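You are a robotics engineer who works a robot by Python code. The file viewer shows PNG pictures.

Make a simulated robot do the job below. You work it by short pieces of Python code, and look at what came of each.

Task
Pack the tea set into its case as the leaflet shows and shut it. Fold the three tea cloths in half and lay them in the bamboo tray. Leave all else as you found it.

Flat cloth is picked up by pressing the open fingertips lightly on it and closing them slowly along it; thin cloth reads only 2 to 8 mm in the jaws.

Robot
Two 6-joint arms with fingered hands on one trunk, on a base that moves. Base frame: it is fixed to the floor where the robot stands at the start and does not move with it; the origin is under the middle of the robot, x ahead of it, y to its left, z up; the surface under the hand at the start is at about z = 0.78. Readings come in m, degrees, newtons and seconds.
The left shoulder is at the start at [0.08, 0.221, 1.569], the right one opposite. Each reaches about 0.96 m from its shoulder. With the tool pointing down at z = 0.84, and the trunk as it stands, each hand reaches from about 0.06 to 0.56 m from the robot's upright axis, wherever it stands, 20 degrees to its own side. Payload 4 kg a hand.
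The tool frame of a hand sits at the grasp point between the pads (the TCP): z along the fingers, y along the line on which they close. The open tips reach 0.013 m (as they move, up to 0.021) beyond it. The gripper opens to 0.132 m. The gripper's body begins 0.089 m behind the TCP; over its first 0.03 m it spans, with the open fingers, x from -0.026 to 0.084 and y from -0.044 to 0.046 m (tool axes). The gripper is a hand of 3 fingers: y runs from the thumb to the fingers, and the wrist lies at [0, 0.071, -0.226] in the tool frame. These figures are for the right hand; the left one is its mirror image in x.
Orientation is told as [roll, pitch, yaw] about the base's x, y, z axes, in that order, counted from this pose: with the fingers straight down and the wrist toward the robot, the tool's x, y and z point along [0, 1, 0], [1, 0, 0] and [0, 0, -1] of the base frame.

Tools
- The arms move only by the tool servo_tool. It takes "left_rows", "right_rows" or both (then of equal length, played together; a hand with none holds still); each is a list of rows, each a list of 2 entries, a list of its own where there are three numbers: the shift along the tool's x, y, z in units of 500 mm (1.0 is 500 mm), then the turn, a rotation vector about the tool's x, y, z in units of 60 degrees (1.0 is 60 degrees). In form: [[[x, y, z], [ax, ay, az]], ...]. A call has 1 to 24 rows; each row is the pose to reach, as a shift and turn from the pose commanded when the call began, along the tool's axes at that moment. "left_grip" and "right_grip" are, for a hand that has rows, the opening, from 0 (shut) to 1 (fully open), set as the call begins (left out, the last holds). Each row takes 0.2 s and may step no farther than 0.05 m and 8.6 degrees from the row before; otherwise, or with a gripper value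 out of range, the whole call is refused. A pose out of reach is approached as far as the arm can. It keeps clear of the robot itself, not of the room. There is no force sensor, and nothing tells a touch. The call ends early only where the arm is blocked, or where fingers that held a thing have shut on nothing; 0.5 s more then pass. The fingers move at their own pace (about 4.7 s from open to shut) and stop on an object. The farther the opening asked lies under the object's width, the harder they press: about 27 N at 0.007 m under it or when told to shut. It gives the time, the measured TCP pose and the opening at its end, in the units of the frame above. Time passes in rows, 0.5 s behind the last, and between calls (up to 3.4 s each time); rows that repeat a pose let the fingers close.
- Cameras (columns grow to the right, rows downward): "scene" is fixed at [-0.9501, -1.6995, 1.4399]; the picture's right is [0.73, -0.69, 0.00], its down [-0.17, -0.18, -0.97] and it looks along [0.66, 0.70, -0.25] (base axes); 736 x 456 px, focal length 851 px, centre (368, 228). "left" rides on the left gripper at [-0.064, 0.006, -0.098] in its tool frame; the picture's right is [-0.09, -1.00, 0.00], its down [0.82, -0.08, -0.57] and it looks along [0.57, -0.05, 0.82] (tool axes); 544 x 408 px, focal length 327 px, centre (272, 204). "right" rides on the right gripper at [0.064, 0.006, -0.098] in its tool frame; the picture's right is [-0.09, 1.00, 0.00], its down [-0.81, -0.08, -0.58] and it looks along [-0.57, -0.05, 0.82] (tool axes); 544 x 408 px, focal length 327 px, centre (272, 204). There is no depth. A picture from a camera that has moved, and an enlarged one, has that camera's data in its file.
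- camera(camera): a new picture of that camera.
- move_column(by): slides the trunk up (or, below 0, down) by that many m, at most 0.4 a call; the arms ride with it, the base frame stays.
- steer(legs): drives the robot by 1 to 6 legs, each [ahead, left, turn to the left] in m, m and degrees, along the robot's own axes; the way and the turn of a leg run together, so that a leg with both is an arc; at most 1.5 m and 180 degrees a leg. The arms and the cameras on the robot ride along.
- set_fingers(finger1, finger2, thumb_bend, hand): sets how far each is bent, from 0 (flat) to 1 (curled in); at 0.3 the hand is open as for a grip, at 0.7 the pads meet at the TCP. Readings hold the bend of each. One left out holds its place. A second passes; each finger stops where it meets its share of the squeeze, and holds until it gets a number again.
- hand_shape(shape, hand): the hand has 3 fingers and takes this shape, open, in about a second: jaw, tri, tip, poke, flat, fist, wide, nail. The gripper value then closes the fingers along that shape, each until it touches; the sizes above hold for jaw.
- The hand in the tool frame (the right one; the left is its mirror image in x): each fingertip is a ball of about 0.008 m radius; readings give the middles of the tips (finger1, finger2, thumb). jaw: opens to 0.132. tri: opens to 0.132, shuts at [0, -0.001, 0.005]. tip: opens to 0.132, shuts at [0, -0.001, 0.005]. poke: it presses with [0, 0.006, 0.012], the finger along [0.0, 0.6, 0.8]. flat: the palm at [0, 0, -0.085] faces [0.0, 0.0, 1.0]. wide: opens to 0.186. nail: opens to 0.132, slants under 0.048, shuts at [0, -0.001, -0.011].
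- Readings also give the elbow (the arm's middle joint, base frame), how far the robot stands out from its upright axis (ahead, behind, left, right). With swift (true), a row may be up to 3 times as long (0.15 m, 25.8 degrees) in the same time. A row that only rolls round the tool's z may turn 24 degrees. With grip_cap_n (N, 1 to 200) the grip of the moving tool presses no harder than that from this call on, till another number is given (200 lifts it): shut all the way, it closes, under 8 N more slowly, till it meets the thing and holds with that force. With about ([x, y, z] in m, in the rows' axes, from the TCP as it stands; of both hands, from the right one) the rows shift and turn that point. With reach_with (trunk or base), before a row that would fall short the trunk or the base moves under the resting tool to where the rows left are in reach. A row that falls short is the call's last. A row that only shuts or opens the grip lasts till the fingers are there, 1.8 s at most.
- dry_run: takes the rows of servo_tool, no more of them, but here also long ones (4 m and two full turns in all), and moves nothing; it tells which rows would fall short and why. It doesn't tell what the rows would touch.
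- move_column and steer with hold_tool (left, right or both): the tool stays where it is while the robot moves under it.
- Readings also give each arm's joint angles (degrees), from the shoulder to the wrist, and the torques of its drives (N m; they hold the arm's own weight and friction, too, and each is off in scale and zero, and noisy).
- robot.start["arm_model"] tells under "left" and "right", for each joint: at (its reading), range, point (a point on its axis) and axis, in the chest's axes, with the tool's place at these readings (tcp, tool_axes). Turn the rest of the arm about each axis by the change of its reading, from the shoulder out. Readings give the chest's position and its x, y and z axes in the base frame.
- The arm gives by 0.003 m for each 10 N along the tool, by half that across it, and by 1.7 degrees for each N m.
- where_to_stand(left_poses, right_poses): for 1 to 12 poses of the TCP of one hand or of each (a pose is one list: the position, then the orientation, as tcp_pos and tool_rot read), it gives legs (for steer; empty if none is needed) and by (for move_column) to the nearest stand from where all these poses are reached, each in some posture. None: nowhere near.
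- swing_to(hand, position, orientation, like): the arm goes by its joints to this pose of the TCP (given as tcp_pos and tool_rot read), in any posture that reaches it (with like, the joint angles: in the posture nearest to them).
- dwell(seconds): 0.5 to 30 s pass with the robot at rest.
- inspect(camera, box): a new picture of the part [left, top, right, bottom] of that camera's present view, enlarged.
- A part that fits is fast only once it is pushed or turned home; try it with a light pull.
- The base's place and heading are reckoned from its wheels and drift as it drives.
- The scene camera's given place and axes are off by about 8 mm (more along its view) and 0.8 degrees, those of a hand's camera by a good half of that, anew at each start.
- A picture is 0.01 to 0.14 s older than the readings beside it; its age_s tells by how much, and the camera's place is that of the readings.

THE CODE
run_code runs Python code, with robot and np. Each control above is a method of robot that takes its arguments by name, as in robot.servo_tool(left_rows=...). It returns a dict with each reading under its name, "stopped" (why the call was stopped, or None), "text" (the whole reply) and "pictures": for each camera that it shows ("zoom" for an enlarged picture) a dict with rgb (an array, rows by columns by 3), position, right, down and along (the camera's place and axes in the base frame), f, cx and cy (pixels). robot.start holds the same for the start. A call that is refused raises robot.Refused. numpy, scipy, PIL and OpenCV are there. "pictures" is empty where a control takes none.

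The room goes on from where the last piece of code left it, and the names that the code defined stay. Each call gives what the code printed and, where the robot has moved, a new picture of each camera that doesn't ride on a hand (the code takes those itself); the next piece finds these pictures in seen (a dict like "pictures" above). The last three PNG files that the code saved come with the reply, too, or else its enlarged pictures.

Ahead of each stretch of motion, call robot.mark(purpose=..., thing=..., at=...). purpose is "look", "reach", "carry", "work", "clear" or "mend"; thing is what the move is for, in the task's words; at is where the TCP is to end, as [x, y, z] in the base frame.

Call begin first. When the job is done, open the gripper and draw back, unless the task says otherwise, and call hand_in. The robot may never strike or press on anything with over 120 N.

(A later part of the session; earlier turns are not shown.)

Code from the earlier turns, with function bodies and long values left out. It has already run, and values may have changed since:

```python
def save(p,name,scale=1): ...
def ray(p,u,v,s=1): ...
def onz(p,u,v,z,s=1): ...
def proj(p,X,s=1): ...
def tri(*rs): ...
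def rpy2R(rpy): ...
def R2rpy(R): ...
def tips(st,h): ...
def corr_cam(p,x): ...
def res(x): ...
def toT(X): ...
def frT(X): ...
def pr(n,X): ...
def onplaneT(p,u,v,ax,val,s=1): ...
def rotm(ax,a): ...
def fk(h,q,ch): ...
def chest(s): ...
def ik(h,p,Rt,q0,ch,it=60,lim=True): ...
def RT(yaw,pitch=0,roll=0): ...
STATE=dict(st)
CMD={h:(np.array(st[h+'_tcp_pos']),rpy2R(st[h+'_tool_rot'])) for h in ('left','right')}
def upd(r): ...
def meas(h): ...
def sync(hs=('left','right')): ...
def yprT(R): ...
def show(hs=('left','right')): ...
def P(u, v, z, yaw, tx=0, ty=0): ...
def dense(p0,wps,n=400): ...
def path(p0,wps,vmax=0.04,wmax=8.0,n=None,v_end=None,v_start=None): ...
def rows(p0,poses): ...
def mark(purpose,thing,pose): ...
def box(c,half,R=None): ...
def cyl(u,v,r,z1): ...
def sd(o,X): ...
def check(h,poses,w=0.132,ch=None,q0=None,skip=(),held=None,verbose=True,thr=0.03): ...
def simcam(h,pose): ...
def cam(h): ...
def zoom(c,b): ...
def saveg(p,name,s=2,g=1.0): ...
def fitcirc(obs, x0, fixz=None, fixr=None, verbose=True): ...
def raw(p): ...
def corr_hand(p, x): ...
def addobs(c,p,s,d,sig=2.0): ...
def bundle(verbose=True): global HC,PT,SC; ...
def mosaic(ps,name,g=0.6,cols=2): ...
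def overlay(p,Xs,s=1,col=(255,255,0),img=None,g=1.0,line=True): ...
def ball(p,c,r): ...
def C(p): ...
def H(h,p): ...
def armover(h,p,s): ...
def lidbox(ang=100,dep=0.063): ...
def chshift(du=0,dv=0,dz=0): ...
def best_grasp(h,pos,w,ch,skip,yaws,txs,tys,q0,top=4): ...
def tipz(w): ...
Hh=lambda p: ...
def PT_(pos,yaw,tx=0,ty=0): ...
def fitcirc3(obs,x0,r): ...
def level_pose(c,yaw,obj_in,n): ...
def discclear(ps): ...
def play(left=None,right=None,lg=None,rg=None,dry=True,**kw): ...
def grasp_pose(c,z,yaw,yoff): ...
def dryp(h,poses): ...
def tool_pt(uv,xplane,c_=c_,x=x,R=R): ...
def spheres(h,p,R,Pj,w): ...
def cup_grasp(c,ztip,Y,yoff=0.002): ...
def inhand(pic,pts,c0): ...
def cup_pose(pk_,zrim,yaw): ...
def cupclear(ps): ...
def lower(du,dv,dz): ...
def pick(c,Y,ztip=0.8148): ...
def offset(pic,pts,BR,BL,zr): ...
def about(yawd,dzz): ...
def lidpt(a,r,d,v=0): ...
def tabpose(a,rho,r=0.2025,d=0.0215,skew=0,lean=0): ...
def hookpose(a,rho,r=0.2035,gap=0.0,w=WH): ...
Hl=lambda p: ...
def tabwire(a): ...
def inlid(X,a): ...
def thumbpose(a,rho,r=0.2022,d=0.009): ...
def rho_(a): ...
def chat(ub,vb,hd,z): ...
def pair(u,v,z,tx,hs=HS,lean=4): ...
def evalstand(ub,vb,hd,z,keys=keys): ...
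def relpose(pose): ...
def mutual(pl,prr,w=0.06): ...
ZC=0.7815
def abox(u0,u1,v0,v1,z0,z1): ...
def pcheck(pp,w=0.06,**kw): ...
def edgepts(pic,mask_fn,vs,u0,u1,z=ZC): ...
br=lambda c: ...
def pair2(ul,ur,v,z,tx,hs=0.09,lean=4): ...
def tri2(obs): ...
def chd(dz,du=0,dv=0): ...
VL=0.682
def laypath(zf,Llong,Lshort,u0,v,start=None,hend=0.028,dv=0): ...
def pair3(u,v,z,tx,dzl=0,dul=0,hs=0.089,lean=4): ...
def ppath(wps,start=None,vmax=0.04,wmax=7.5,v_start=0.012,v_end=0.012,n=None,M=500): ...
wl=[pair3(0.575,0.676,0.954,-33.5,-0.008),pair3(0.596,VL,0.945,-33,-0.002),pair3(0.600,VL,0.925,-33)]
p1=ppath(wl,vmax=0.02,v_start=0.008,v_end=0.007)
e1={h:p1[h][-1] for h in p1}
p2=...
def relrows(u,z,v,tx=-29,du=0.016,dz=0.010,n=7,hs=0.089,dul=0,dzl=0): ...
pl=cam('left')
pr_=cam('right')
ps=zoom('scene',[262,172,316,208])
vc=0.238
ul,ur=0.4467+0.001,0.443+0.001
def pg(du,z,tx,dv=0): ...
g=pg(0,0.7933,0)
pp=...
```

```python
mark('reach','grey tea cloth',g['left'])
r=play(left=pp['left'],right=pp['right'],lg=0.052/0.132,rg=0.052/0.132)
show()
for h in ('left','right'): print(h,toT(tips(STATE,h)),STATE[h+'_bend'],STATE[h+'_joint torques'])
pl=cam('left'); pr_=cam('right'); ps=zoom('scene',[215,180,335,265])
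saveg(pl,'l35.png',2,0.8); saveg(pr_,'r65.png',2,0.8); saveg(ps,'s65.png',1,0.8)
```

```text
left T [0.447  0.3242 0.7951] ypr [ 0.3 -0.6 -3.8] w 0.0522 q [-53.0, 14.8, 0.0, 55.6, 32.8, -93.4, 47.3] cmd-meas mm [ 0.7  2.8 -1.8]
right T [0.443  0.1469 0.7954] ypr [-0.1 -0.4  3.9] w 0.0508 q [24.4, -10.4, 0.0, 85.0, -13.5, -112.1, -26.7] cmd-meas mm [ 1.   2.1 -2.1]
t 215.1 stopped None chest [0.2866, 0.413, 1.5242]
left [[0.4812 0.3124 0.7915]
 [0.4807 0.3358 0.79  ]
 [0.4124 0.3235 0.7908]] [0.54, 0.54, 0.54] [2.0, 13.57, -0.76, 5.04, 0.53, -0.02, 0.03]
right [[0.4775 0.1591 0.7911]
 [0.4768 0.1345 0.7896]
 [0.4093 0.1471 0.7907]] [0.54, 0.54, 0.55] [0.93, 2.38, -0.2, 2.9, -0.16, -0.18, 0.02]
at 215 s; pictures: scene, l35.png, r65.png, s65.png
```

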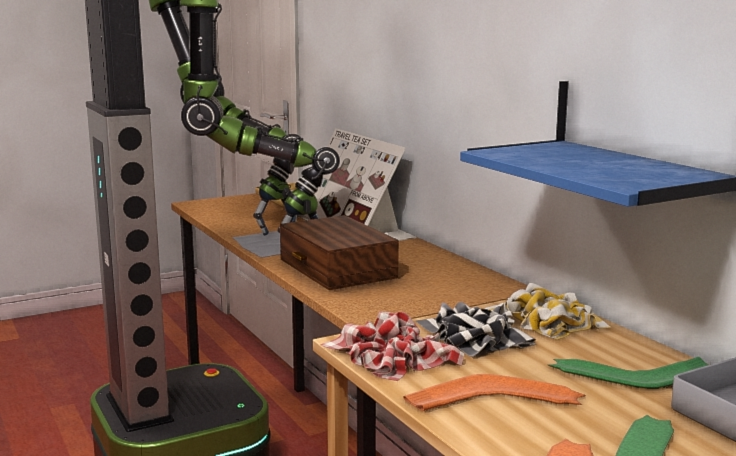

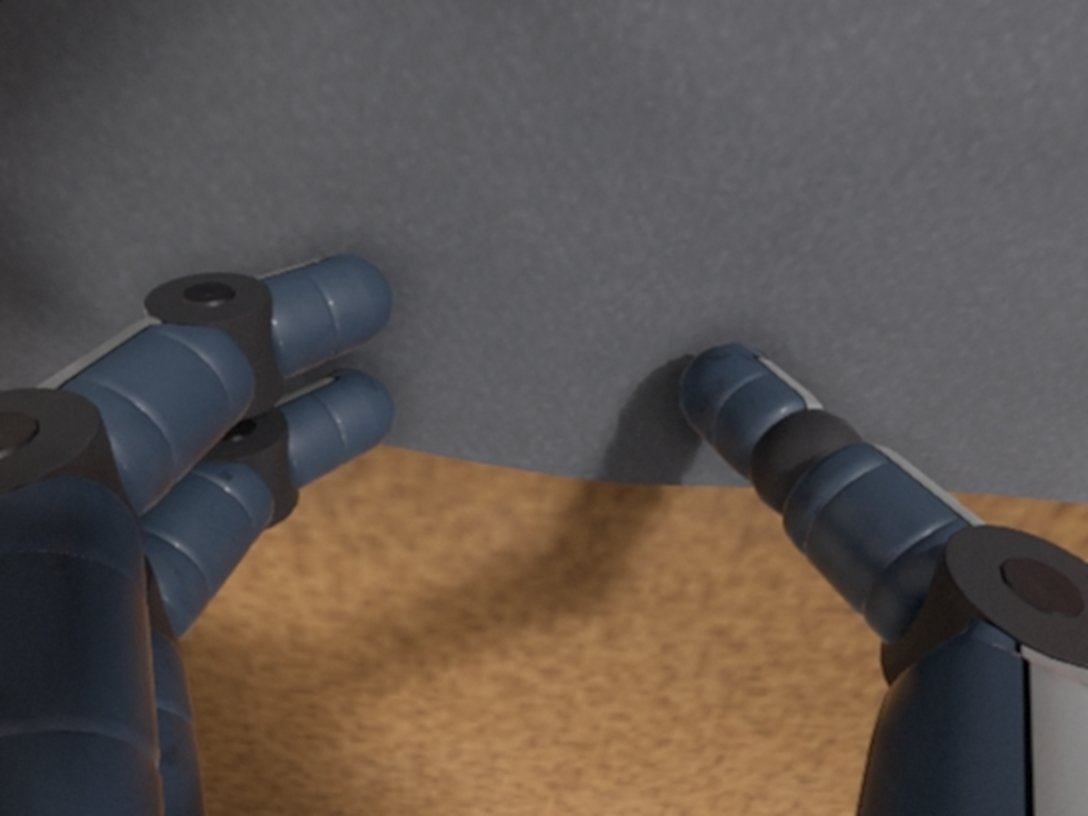

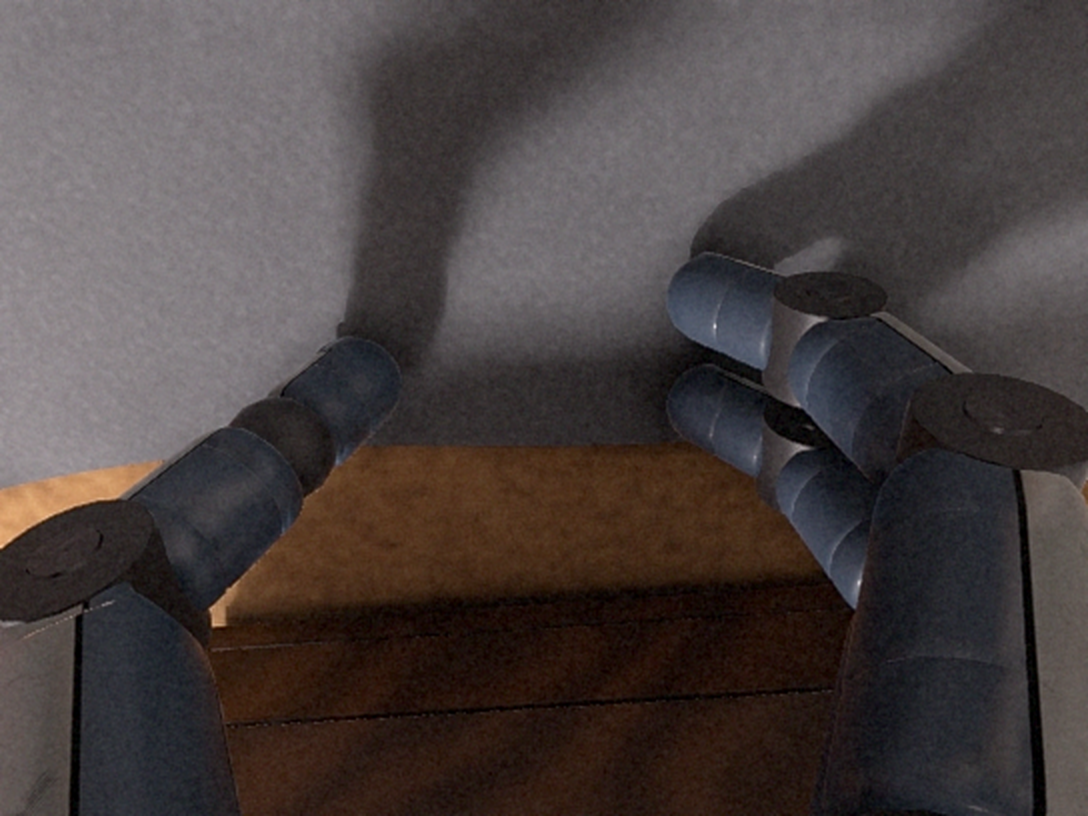

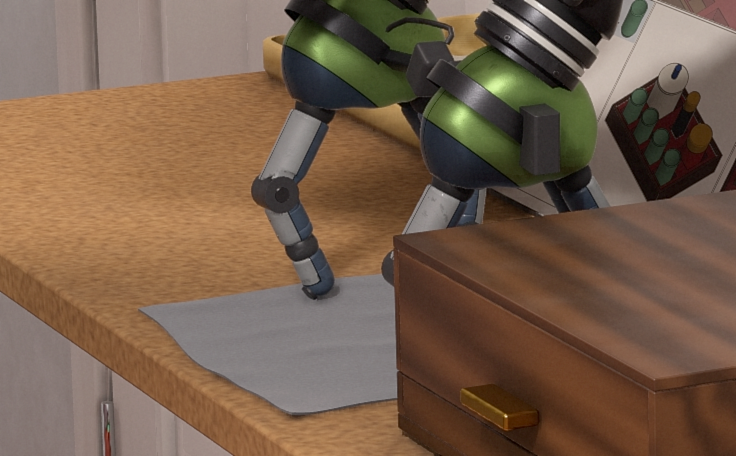

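```python
ss=np.clip((np.arange(1,13)-1)/9,0,1)
gs=[pg(0.023*s,0.7933,0) for s in ss]
pp={h:[x[h] for x in gs] for h in ('left','right')}
pcheck(pp,0.03)
mark('work','grey tea cloth',pp['left'][-1])
r=play(left=pp['left'],right=pp['right'],lg=0,rg=0,grip_cap_n=27)
show()
for h in ('left','right'): print(h,toT(tips(STATE,h)),STATE[h+'_bend'])
pl=cam('left'); pr_=cam('right'); ps=zoom('scene',[225,205,305,262])
saveg(pl,'l36.png',2,0.8); saveg(pr_,'r66.png',2,0.8); saveg(ps,'s66.png',1,0.8)
```

```text
left 12 rows, ik err 0.0001 qmin [-52.  16.   0.  49.  32. -93.  43.] qmax [-50.  19.   0.  54.  33. -93.  46.] qend [-50.  19.   0.  49.  32. -93.  43.] 
   {'table': (-0.0002, 'thumb', 0)}
right 12 rows, ik err 0.0001 qmin [  22.   -9.    0.   80.  -13. -113.  -26.] qmax [  24.   -6.    0.   83.  -12. -112.  -25.] qend [  22.   -6.    0.   80.  -12. -113.  -25.] 
   {'table': (-0.0002, 'thumb', 0)}
arm to arm (0.018, 0, 'cam', 'cam')
left T [0.4682 0.3238 0.7944] ypr [ 0.1  0.  -4. ] w 0.0054 q [-50.5, 17.7, 0.0, 51.2, 32.2, -93.7, 44.3] cmd-meas mm [ 2.5  3.2 -1.1]
right T [0.4638 0.147  0.7935] ypr [-0.2  0.1  4.1] w 0.0043 q [22.6, -7.1, 0.0, 81.6, -12.4, -112.9, -24.9] cmd-meas mm [ 3.2  2.  -0.2]
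t 220.2 stopped None chest [0.2863, 0.4118, 1.5239]
left [[0.4704 0.3113 0.7896]
 [0.4774 0.3354 0.7929]
 [0.4641 0.3242 0.7958]] [0.72, 0.71, 0.81]
right [[0.461  0.1585 0.7908]
 [0.4719 0.1349 0.7929]
 [0.4619 0.1471 0.7946]] [0.74, 0.71, 0.8]
at 220 s; pictures: scene, l36.png, r66.png, s66.png
```

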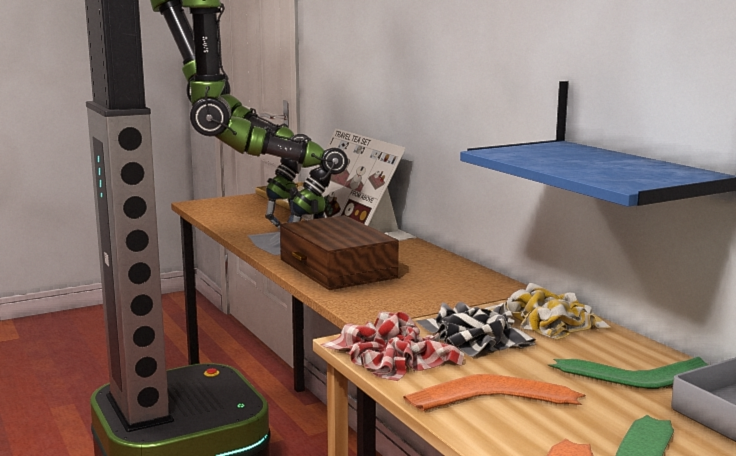

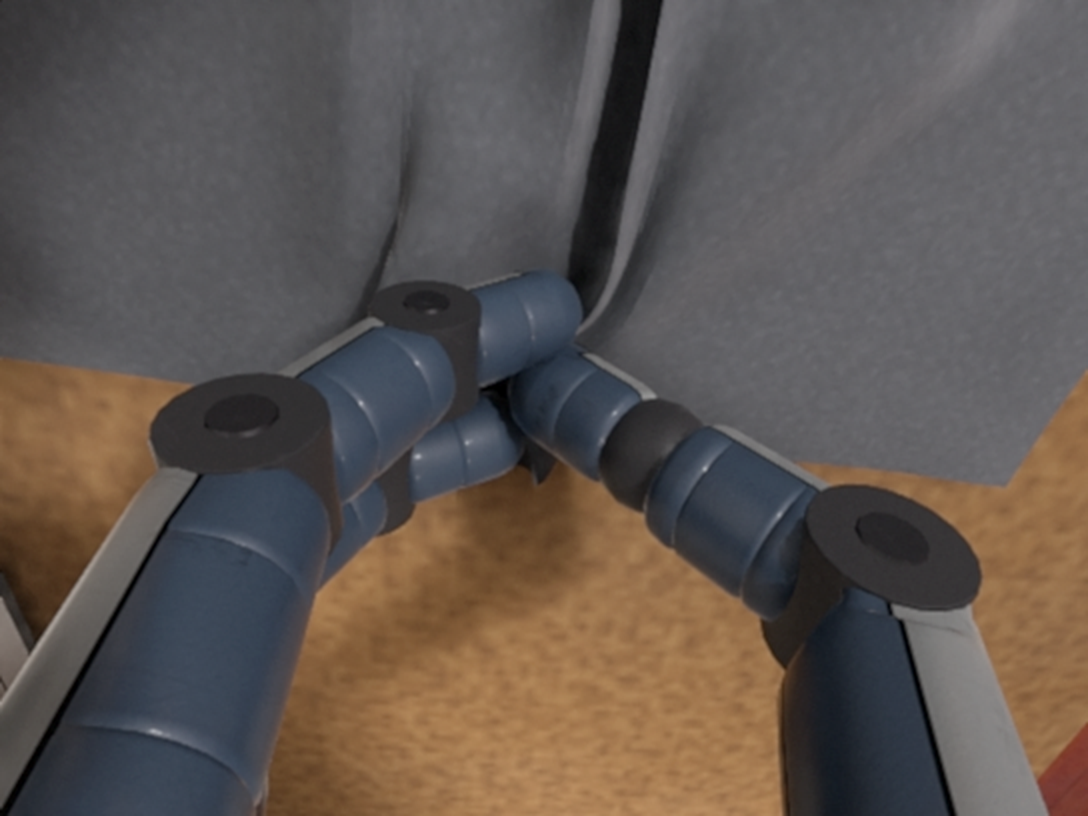

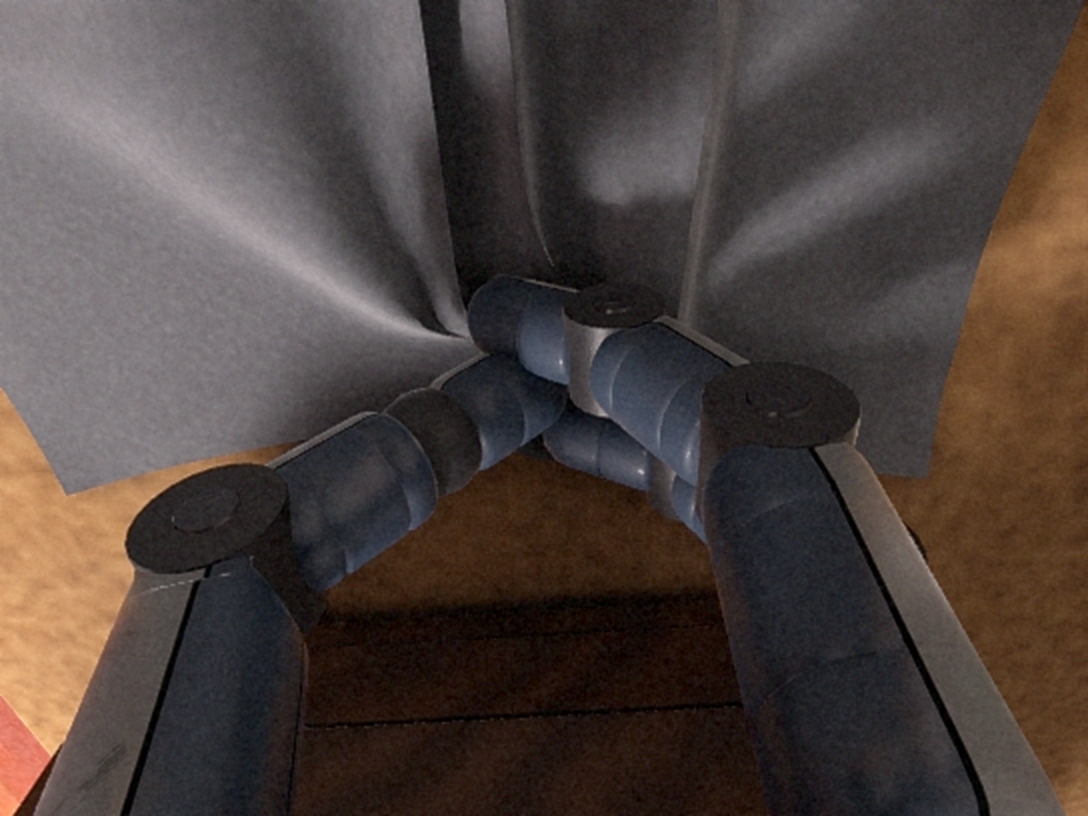

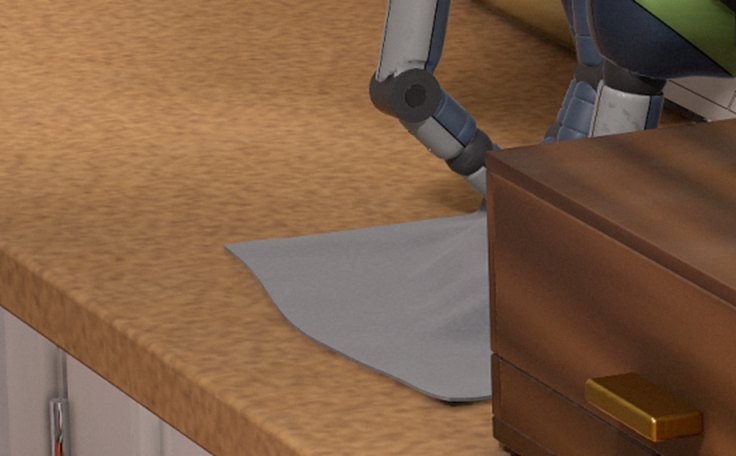

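```python
L=Hl(pl); R_=Hh(pr_)
print('NL',toT(onz(L,1006,486,ZC,2)),'NR',toT(onz(R_,67,494,ZC,2)),'FR',toT(onz(R_,928,476,ZC,2)))
print('ridge behind L',toT(onz(L,395,230,0.786,2)),'R',toT(onz(R_,690,290,0.788,2)))
print('ridges L',toT(onz(L,640,180,0.793,2)),toT(onz(L,592,140,0.790,2)),'R',toT(onz(R_,440,180,0.795,2)),toT(onz(R_,525,180,0.79,2)))
saveg(zoom('left',[180,90,380,260]),'a.png',2,0.55); saveg(zoom('right',[180,80,380,250]),'b.png',2,0.5)
print(STATE['left_fingertips'],STATE['right_fingertips'])
```

```text
NL [0.3636 0.3449 0.7815] NR [0.3543 0.1226 0.7815] FR [0.5487 0.109  0.7815]
ridge behind L [0.4935 0.2993 0.786 ] R [0.4937 0.1608 0.788 ]
ridges L [0.4558 0.2863 0.793 ] [0.4634 0.2819 0.79  ] R [0.4537 0.1852 0.795 ] [0.4665 0.1829 0.79  ]
[[-0.0122, 0.0021, 0.0057], [0.0116, 0.0092, 0.0007], [0.0003, -0.0041, -0.0014]] [[0.0113, -0.0028, 0.0035], [-0.0121, 0.0082, -0.0003], [0.0002, -0.0019, -0.0011]]
at 220 s; pictures: a.png, b.png
```

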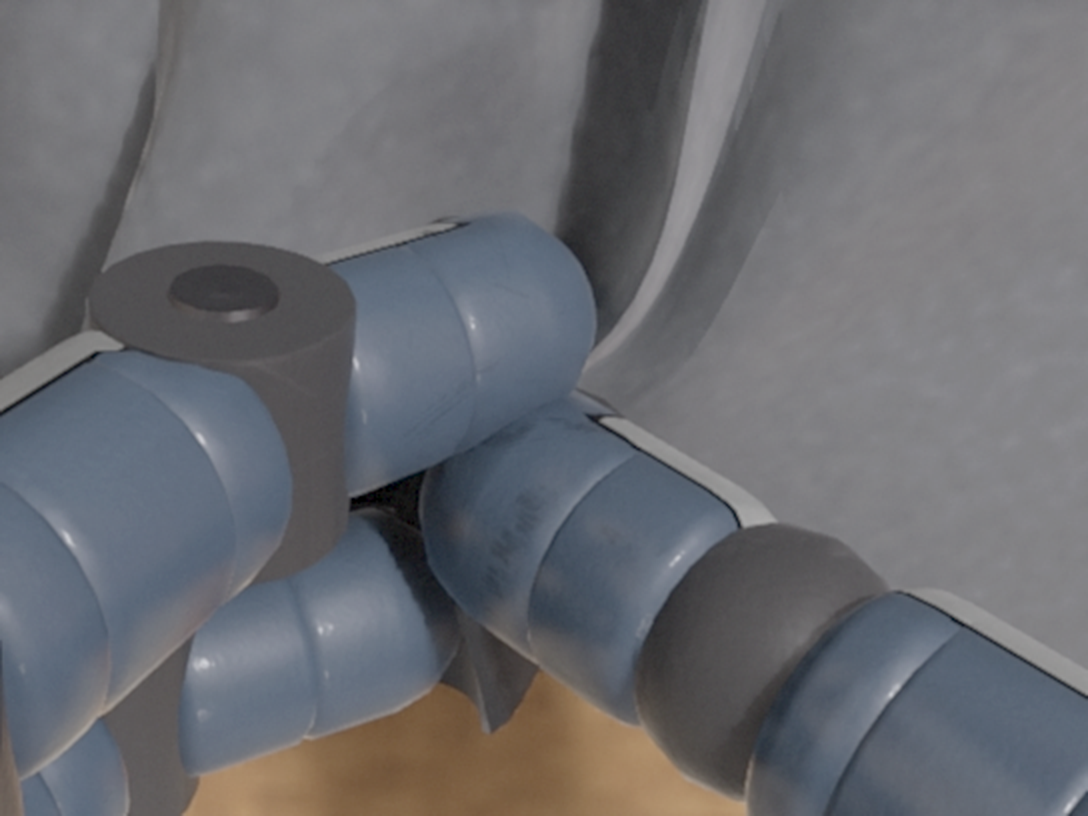

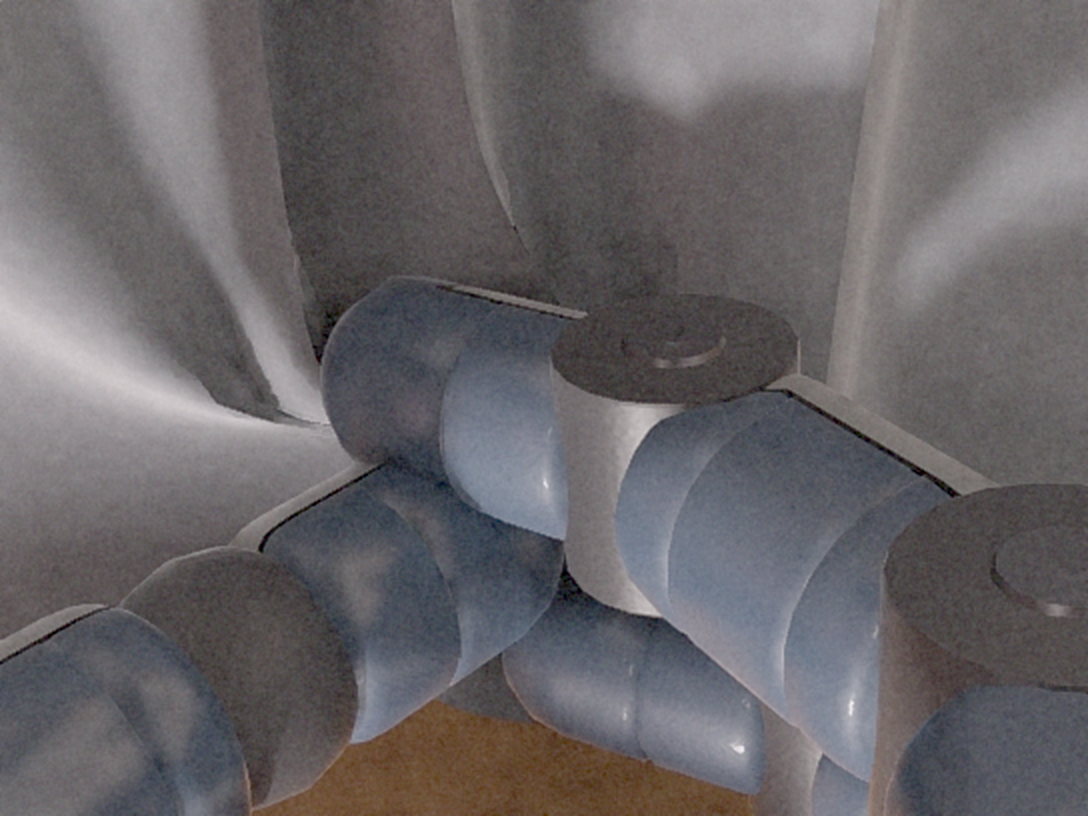

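```python
pp=ppath([pg(0.019,0.822,-5)],vmax=0.012,v_start=0.005,v_end=0.008)
pcheck(pp,0.005)
mark('carry','grey tea cloth',pair(0.69,VL,0.82,-29,hs=0.089)['left'])
r=play(left=pp['left'],right=pp['right'])
show()
pl=cam('left'); pr_=cam('right'); ps=zoom('scene',[235,195,315,252])
saveg(pl,'l37.png',2,0.7); saveg(pr_,'r67.png',2,0.7); saveg(ps,'s67.png',1,0.8)
```

```text
left 3 rows, ik err 0.0 qmin [-52.  12.   0.  55.  30. -97.  45.] qmax [-51.  16.   0.  64.  31. -95.  49.] qend [-52.  12.   0.  64.  30. -97.  49.] 
   {'table': (0.0078, 'thumb', 0)}
right 3 rows, ik err 0.0002 qmin [  22.  -11.    0.   84.  -12. -113.  -27.] qmax [  24.   -8.    0.   91.  -12. -113.  -25.] qend [  24.  -11.    0.   91.  -12. -113.  -27.] 
   {'table': (0.0078, 'thumb', 0)}
arm to arm (0.018, 0, 'cam', 'cam')
t: 221.5
left_tcp_pos: [0.5343, 0.1929, 0.8215]
left_tool_rot: [-3.8, -5.1, -14.9]
left_width: 0.0054
left_shape: jaw
left_bend: [0.72, 0.71, 0.81]
left_fingertips: [[-0.0122, 0.0021, 0.0057], [0.0116, 0.0092, 0.0007], [0.0003, -0.0041, -0.0014]]
left_joint angles: [-52.9, 12.1, 0.0, 65.1, 29.4, -96.4, 50.1]
left_joint torques: [1.56, 15.26, -0.75, 8.96, 0.56, -0.23, 0.18]
left_elbow: [0.464, 0.498, 1.165]
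right_tcp_pos: [0.4843, 0.0226, 0.8211]
right_tool_rot: [4.3, -5.1, -15.2]
right_width: 0.0
right_shape: tip
right_bend: [0.72, 0.69, 0.7]
right_fingertips: [[0.0122, 0.0035, 0.0058], [-0.0114, 0.0096, 0.0057], [0.0007, -0.0008, 0.0021]]
right_joint angles: [24.5, -12.1, 0.0, 92.1, -11.6, -113.1, -27.6]
right_joint torques: [1.35, 4.09, -0.28, 6.35, 0.0, -0.34, -0.25]
right_elbow: [0.273, 0.205, 1.149]
left joints allow a turn about the tool's z of: [230.0, -110.0]
right joints allow a turn about the tool's z of: [10.0, -90.0]
trunk travel left (down, up): [-0.776, 0.064]
robot x, y, heading: [0.2858, 0.4113, -15.3]
stands out: [0.42, 0.29, 0.32, 0.4]
chest position: [0.2878, 0.4109, 1.5239]
chest axes: [[0.9648, -0.2629, -0.0015], [0.2629, 0.9648, 0.0011], [0.0012, -0.0015, 1.0]]
stopped in row 3 (right hand): the held thing left the tool; the commanded pose is now the measured one
Traceback (most recent call last):
  File "code140", line 4, in <module>
    r=play(left=pp['left'],right=pp['right'])
  File "code47", line 19, in play
    print(r['text']); sync(ps.keys()); raise RuntimeError('stopped: %s'%r['stopped'])
                                       ^^^^^^^^^^^^^^^^^^^^^^^^^^^^^^^^^^^^^^^^^^^^^^
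RuntimeError: stopped: stopped in row 3 (right hand): the held thing left the tool; the commanded pose is now the measured one
at 221 s; pictures: scene
```

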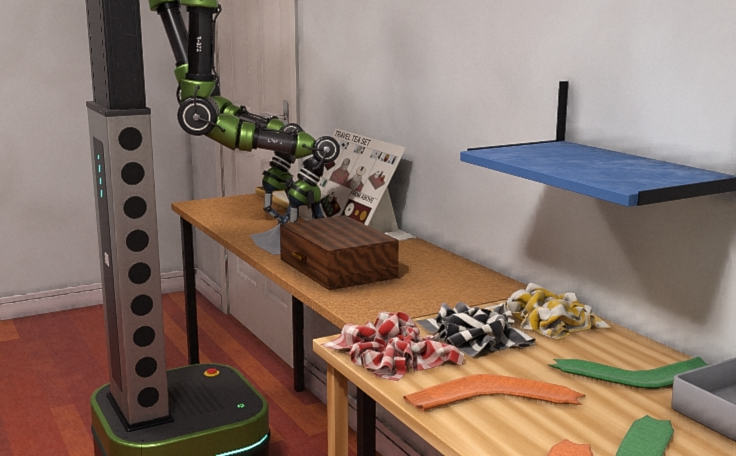

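```python
show()
pl=cam('left'); pr_=cam('right'); ps=zoom('scene',[235,195,315,252])
saveg(pl,'l37.png',2,0.7); saveg(pr_,'r67.png',2,0.6); saveg(ps,'s67.png',1,0.8)
```

```text
left T [0.4663 0.3244 0.8215] ypr [ 0.1 -5.1 -3.8] w 0.0054 q [-52.9, 12.1, 0.0, 65.1, 29.4, -96.4, 50.1] cmd-meas mm [0. 0. 0.]
right T [0.462  0.1469 0.8211] ypr [-0.2 -5.1  4.3] w 0.0 q [24.5, -12.1, 0.0, 92.1, -11.6, -113.1, -27.6] cmd-meas mm [0. 0. 0.]
t 221.5 stopped stopped in row 3 (right hand): the held thing left the tool; the commanded pose is now the measured one chest [0.2878, 0.4109, 1.5239]
at 221 s; pictures: l37.png, r67.png, s67.png
```

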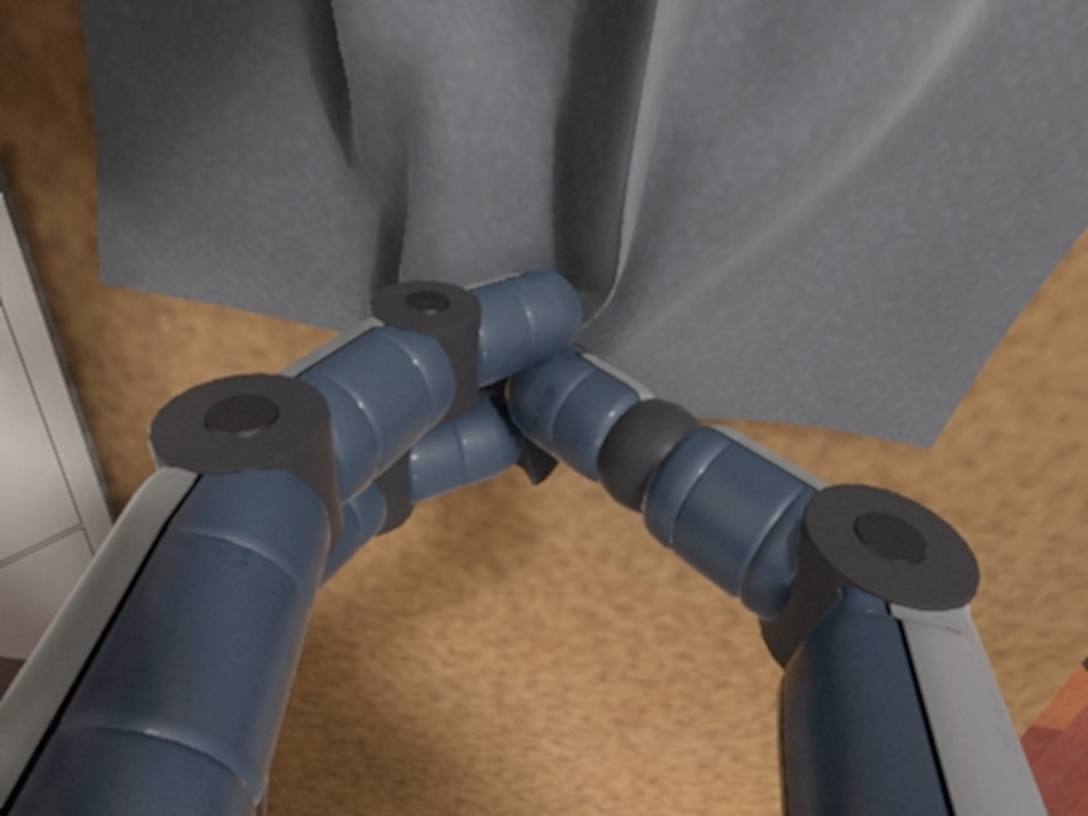

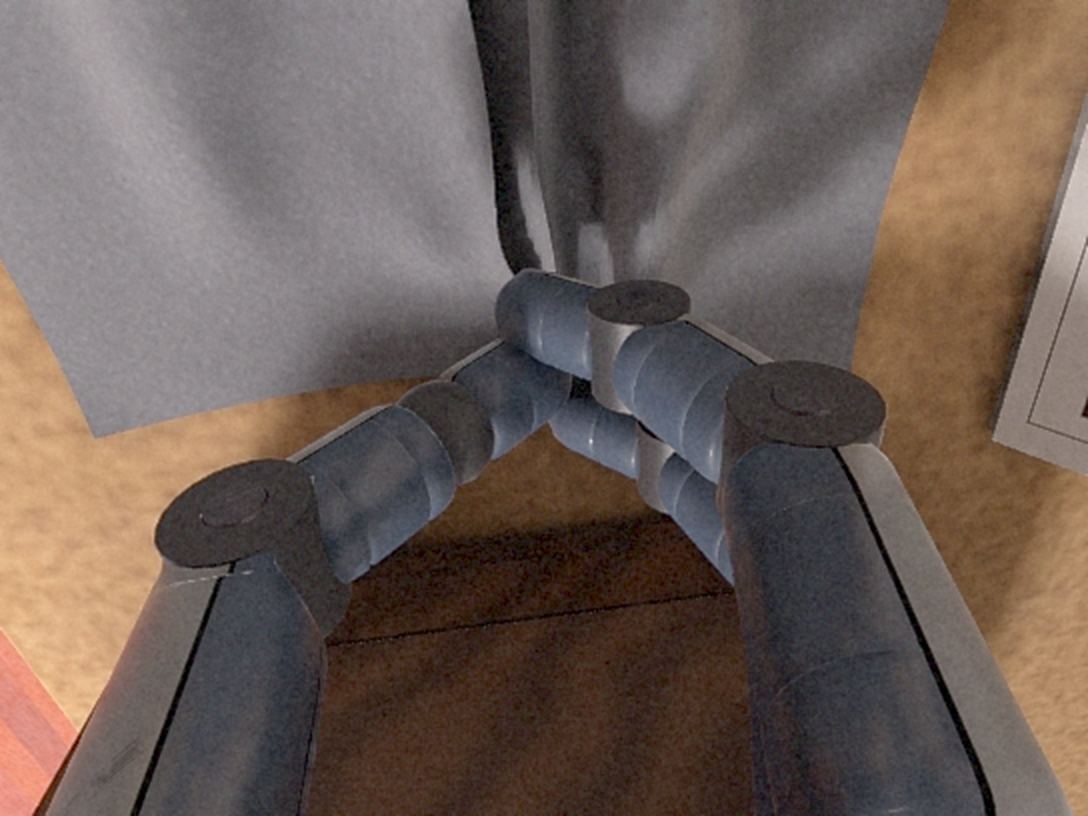

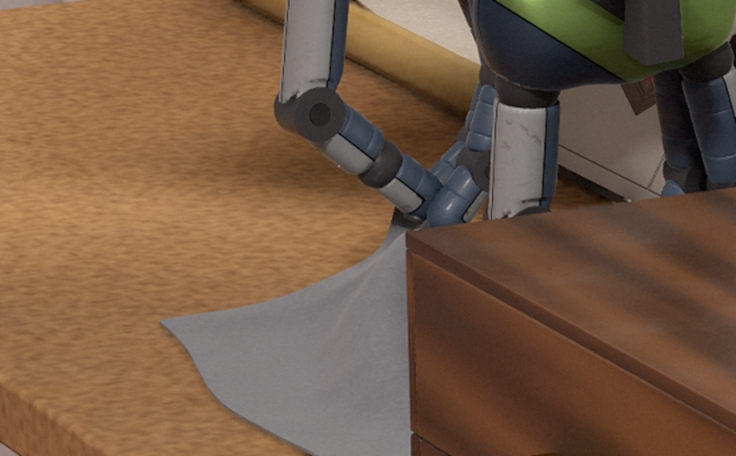

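```python
L=Hl(pl); R_=Hh(pr_)
print('NL',tri2([(L,932,448,2),(ps,161,321,1)]),'FL',toT(onz(L,101,283,ZC,2)))
print('NR',toT(onz(R_,97,437,ZC,2)),'far edge R',toT(onz(R_,852,365,ZC,2)),toT(onz(R_,890,200,ZC,2)),toT(onz(R_,945,10,ZC,2)))
print('right side edge',toT(onz(R_,300,395,ZC,2)),toT(onz(R_,430,377,ZC,2)))
for z in (0.785,0.795,0.80): print(z,'ridge1',toT(onz(R_,500,240,z,2)),toT(onz(R_,490,130,z,2)),'ridge2',toT(onz(R_,555,255,z,2)),'ridge3',toT(onz(R_,595,240,z,2)),'r4',toT(onz(R_,645,240,z,2)))
saveg(zoom('right',[190,20,390,220]),'a.png',2,0.45); saveg(zoom('left',[130,0,380,200]),'b.png',2,0.6)
```

```text
NL (array([0.3708, 0.3484, 0.7804]), [0.0013, 0.0013]) FL [0.5734 0.332  0.7815]
NR [0.3538 0.1267 0.7815] far edge R [0.5465 0.1195 0.7815] [0.5493 0.1616 0.7815] [0.5541 0.1986 0.7815]
right side edge [0.4054 0.1312 0.7815] [0.4377 0.1316 0.7815]
0.785 ridge1 [0.4594 0.1644 0.785 ] [0.4604 0.1867 0.785 ] ridge2 [0.4712 0.1595 0.785 ] ridge3 [0.4803 0.1618 0.785 ] r4 [0.4915 0.1604 0.785 ]
0.795 ridge1 [0.4595 0.1672 0.795 ] [0.4604 0.188  0.795 ] ridge2 [0.4704 0.1627 0.795 ] ridge3 [0.4789 0.1648 0.795 ] r4 [0.4893 0.1635 0.795 ]
0.8 ridge1 [0.4595 0.1686 0.8   ] [0.4604 0.1886 0.8   ] ridge2 [0.47   0.1643 0.8   ] ridge3 [0.4782 0.1663 0.8   ] r4 [0.4882 0.1651 0.8   ]
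at 221 s; pictures: a.png, b.png
```

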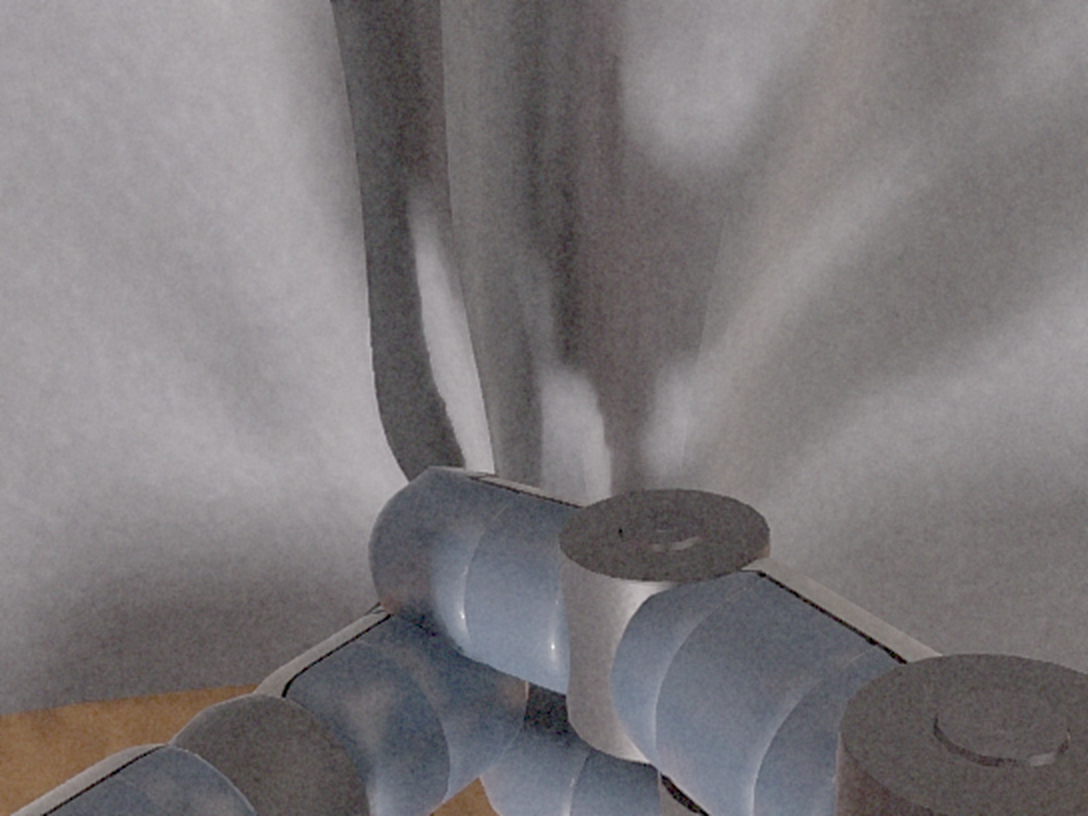

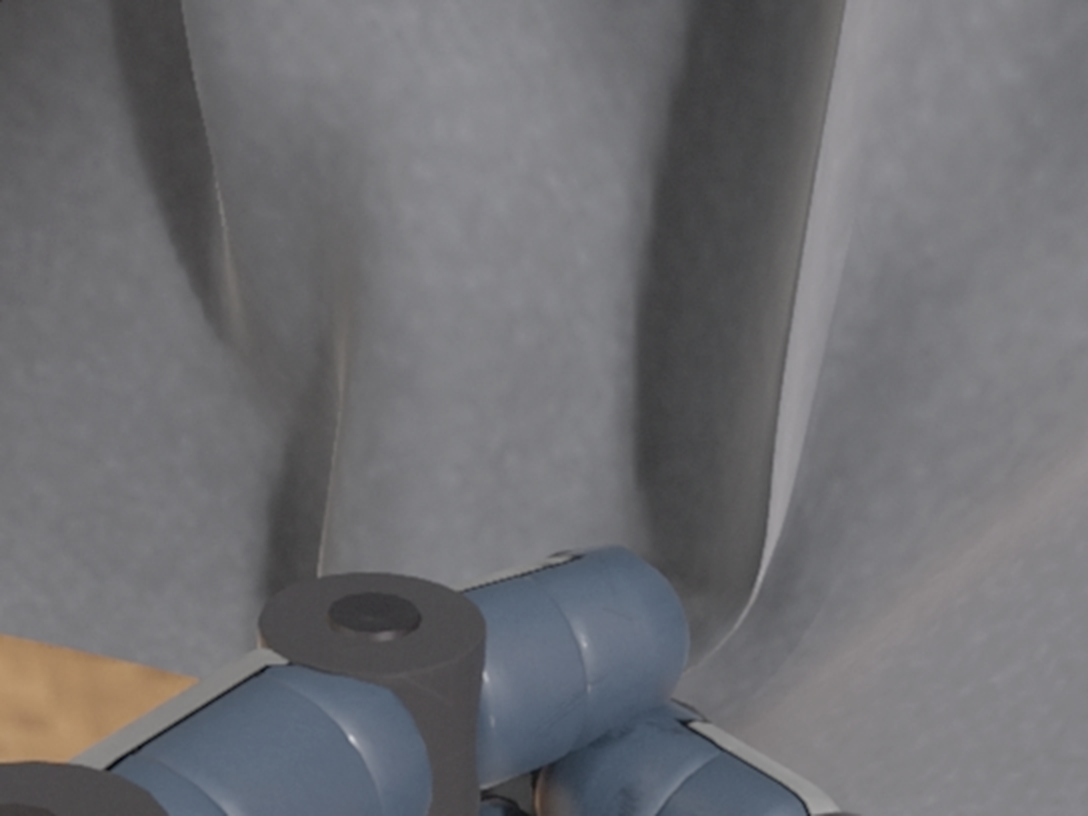

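```python
gr=P(0.4615,0.1505,0.7937,0,0,4)
pr2=path(CMD['right'],[P(0.4615,0.150,0.815,0,-3.8,4),gr],vmax=0.006,v_start=0.001,v_end=0.003,n=7)
check('right',pr2,0.03); mutual([CMD['left']]*len(pr2),pr2,0.03)
mark('mend','grey tea cloth',gr)
r=play(right=pr2,rg=0.030/0.132)
show(); print(toT(tips(STATE,'right')),STATE['right_bend'],STATE['right_joint torques'])
pr_=cam('right')
saveg(pr_,'r68.png',2,0.6); saveg(zoom('right',[170,70,390,270]),'a.png',2,0.45)
```

```text
right 7 rows, ik err 0.0001 qmin [  22.  -11.    0.   82.  -12. -113.  -27.] qmax [  24.   -7.    0.   91.  -12. -113.  -25.] qend [  22.   -7.    0.   82.  -12. -113.  -25.] 
   {'table': (0.0002, 'thumb', 6)}
arm to arm (0.015, 1, 'cam', 'cam')
left T [0.466  0.3246 0.8215] ypr [ 0.1 -5.1 -3.8] w 0.0054 q [-52.9, 12.1, 0.0, 65.1, 29.4, -96.4, 50.0] cmd-meas mm [ 0.4 -0.2  0. ]
right T [0.4619 0.1505 0.7955] ypr [ 0.3 -0.3  4.1] w 0.0302 q [22.1, -8.1, 0.0, 83.0, -12.3, -112.9, -25.0] cmd-meas mm [-0.4 -0.  -1.8]
t 223.6 stopped None chest [0.2874, 0.4115, 1.5239]
[[0.4863 0.163  0.7903]
 [0.4837 0.1388 0.7904]
 [0.4383 0.1512 0.7912]] [0.6, 0.61, 0.61] [1.58, 3.64, -0.26, 4.57, -0.12, -0.32, -0.19]
at 224 s; pictures: scene, r68.png, a.png
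```

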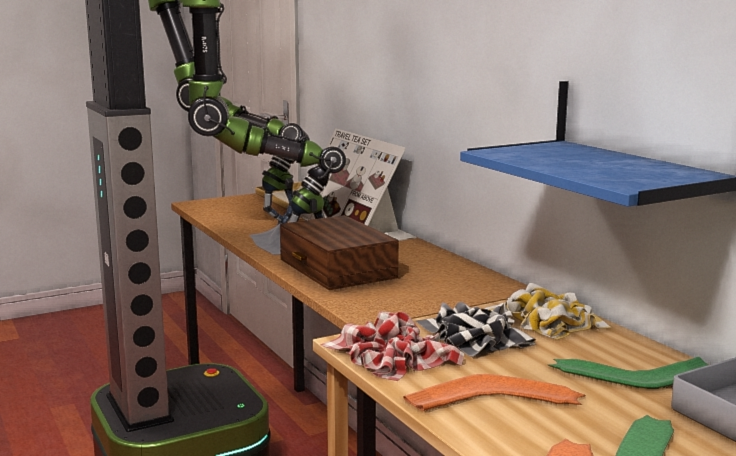

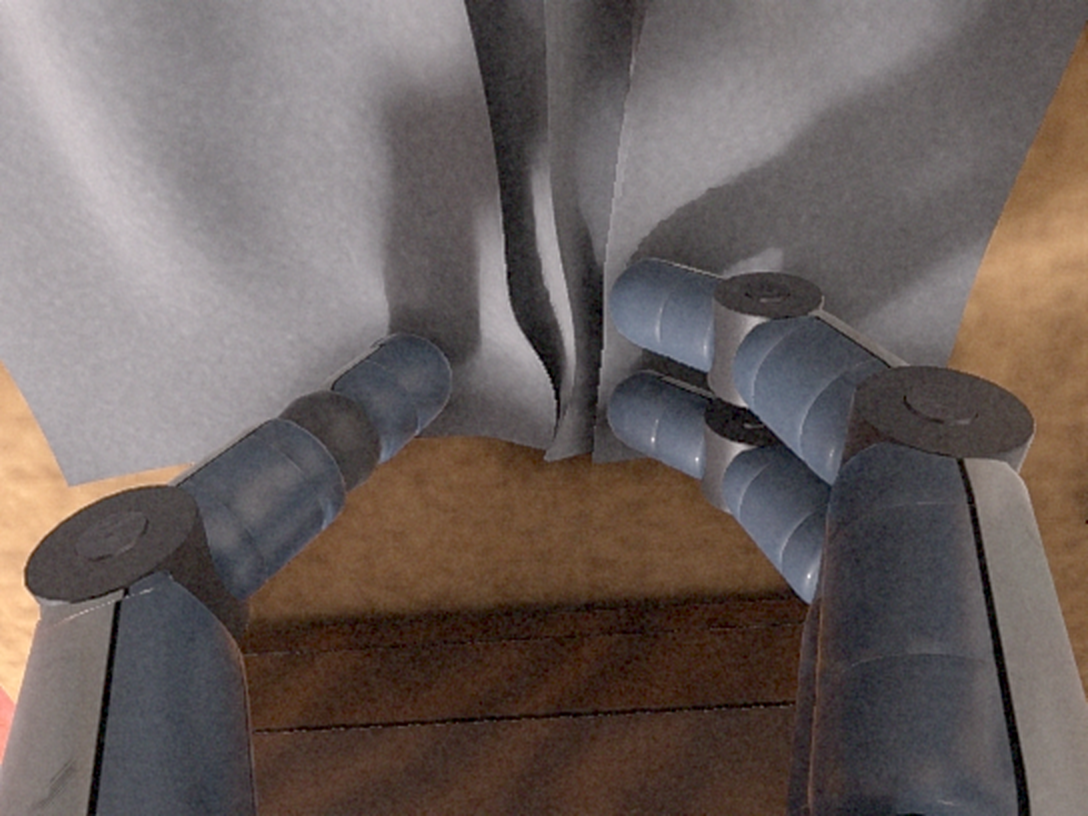

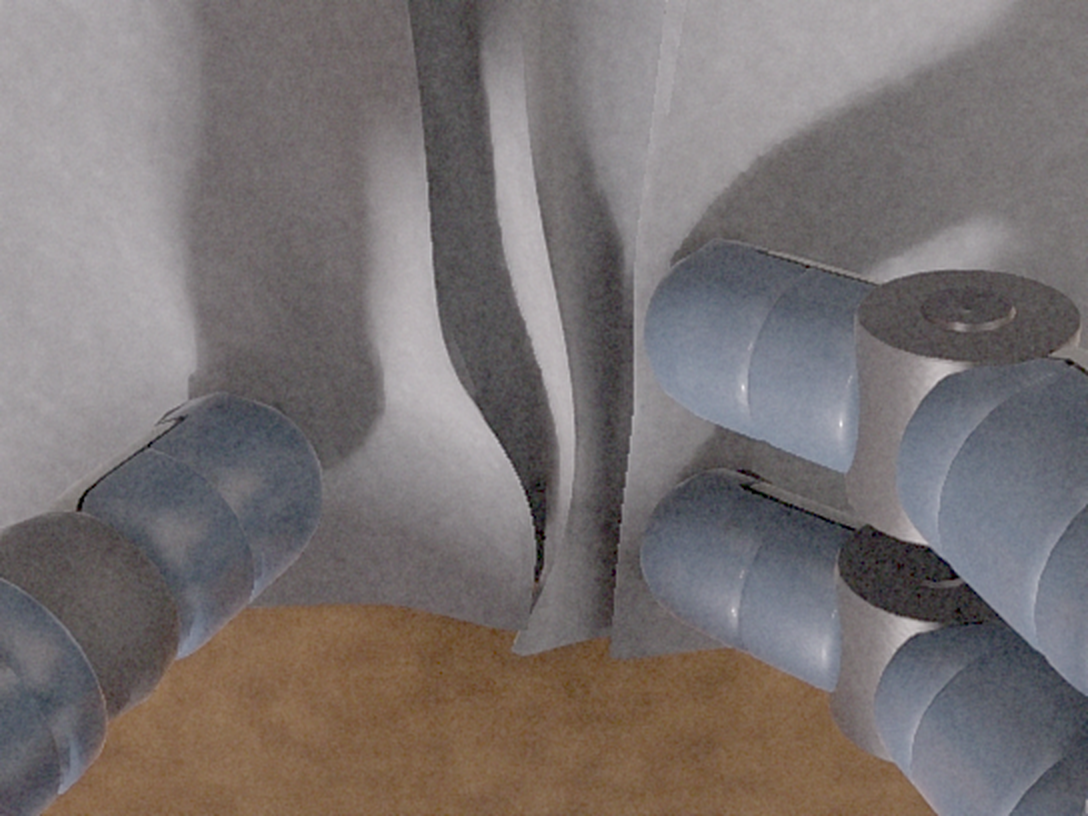

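```python
pr2=[P(0.4615+0.015*s,0.1505,0.7937,0,0,4) for s in np.arange(1,6)/5]
mark('mend','grey tea cloth',pr2[-1])
r=play(right=pr2,rg=0.060/0.132)
show(['right']); print(toT(tips(STATE,'right')),STATE['right_bend'])
pr_=cam('right')
saveg(pr_,'r69.png',2,0.6); saveg(zoom('right',[150,70,390,270]),'a.png',2,0.45)
```

```text
right T [0.478  0.1507 0.7956] ypr [ 0.4 -0.5  4.1] w 0.0439 q [21.1, -6.1, 0.0, 81.1, -11.6, -113.0, -24.1] cmd-meas mm [-1.5 -0.2 -1.9]
t 225.3 stopped None chest [0.2877, 0.4115, 1.5239]
[[0.5068 0.1634 0.7915]
 [0.5116 0.1393 0.7896]
 [0.4477 0.1507 0.7905]] [0.57, 0.55, 0.57]
at 226 s; pictures: scene, r69.png, a.png
```

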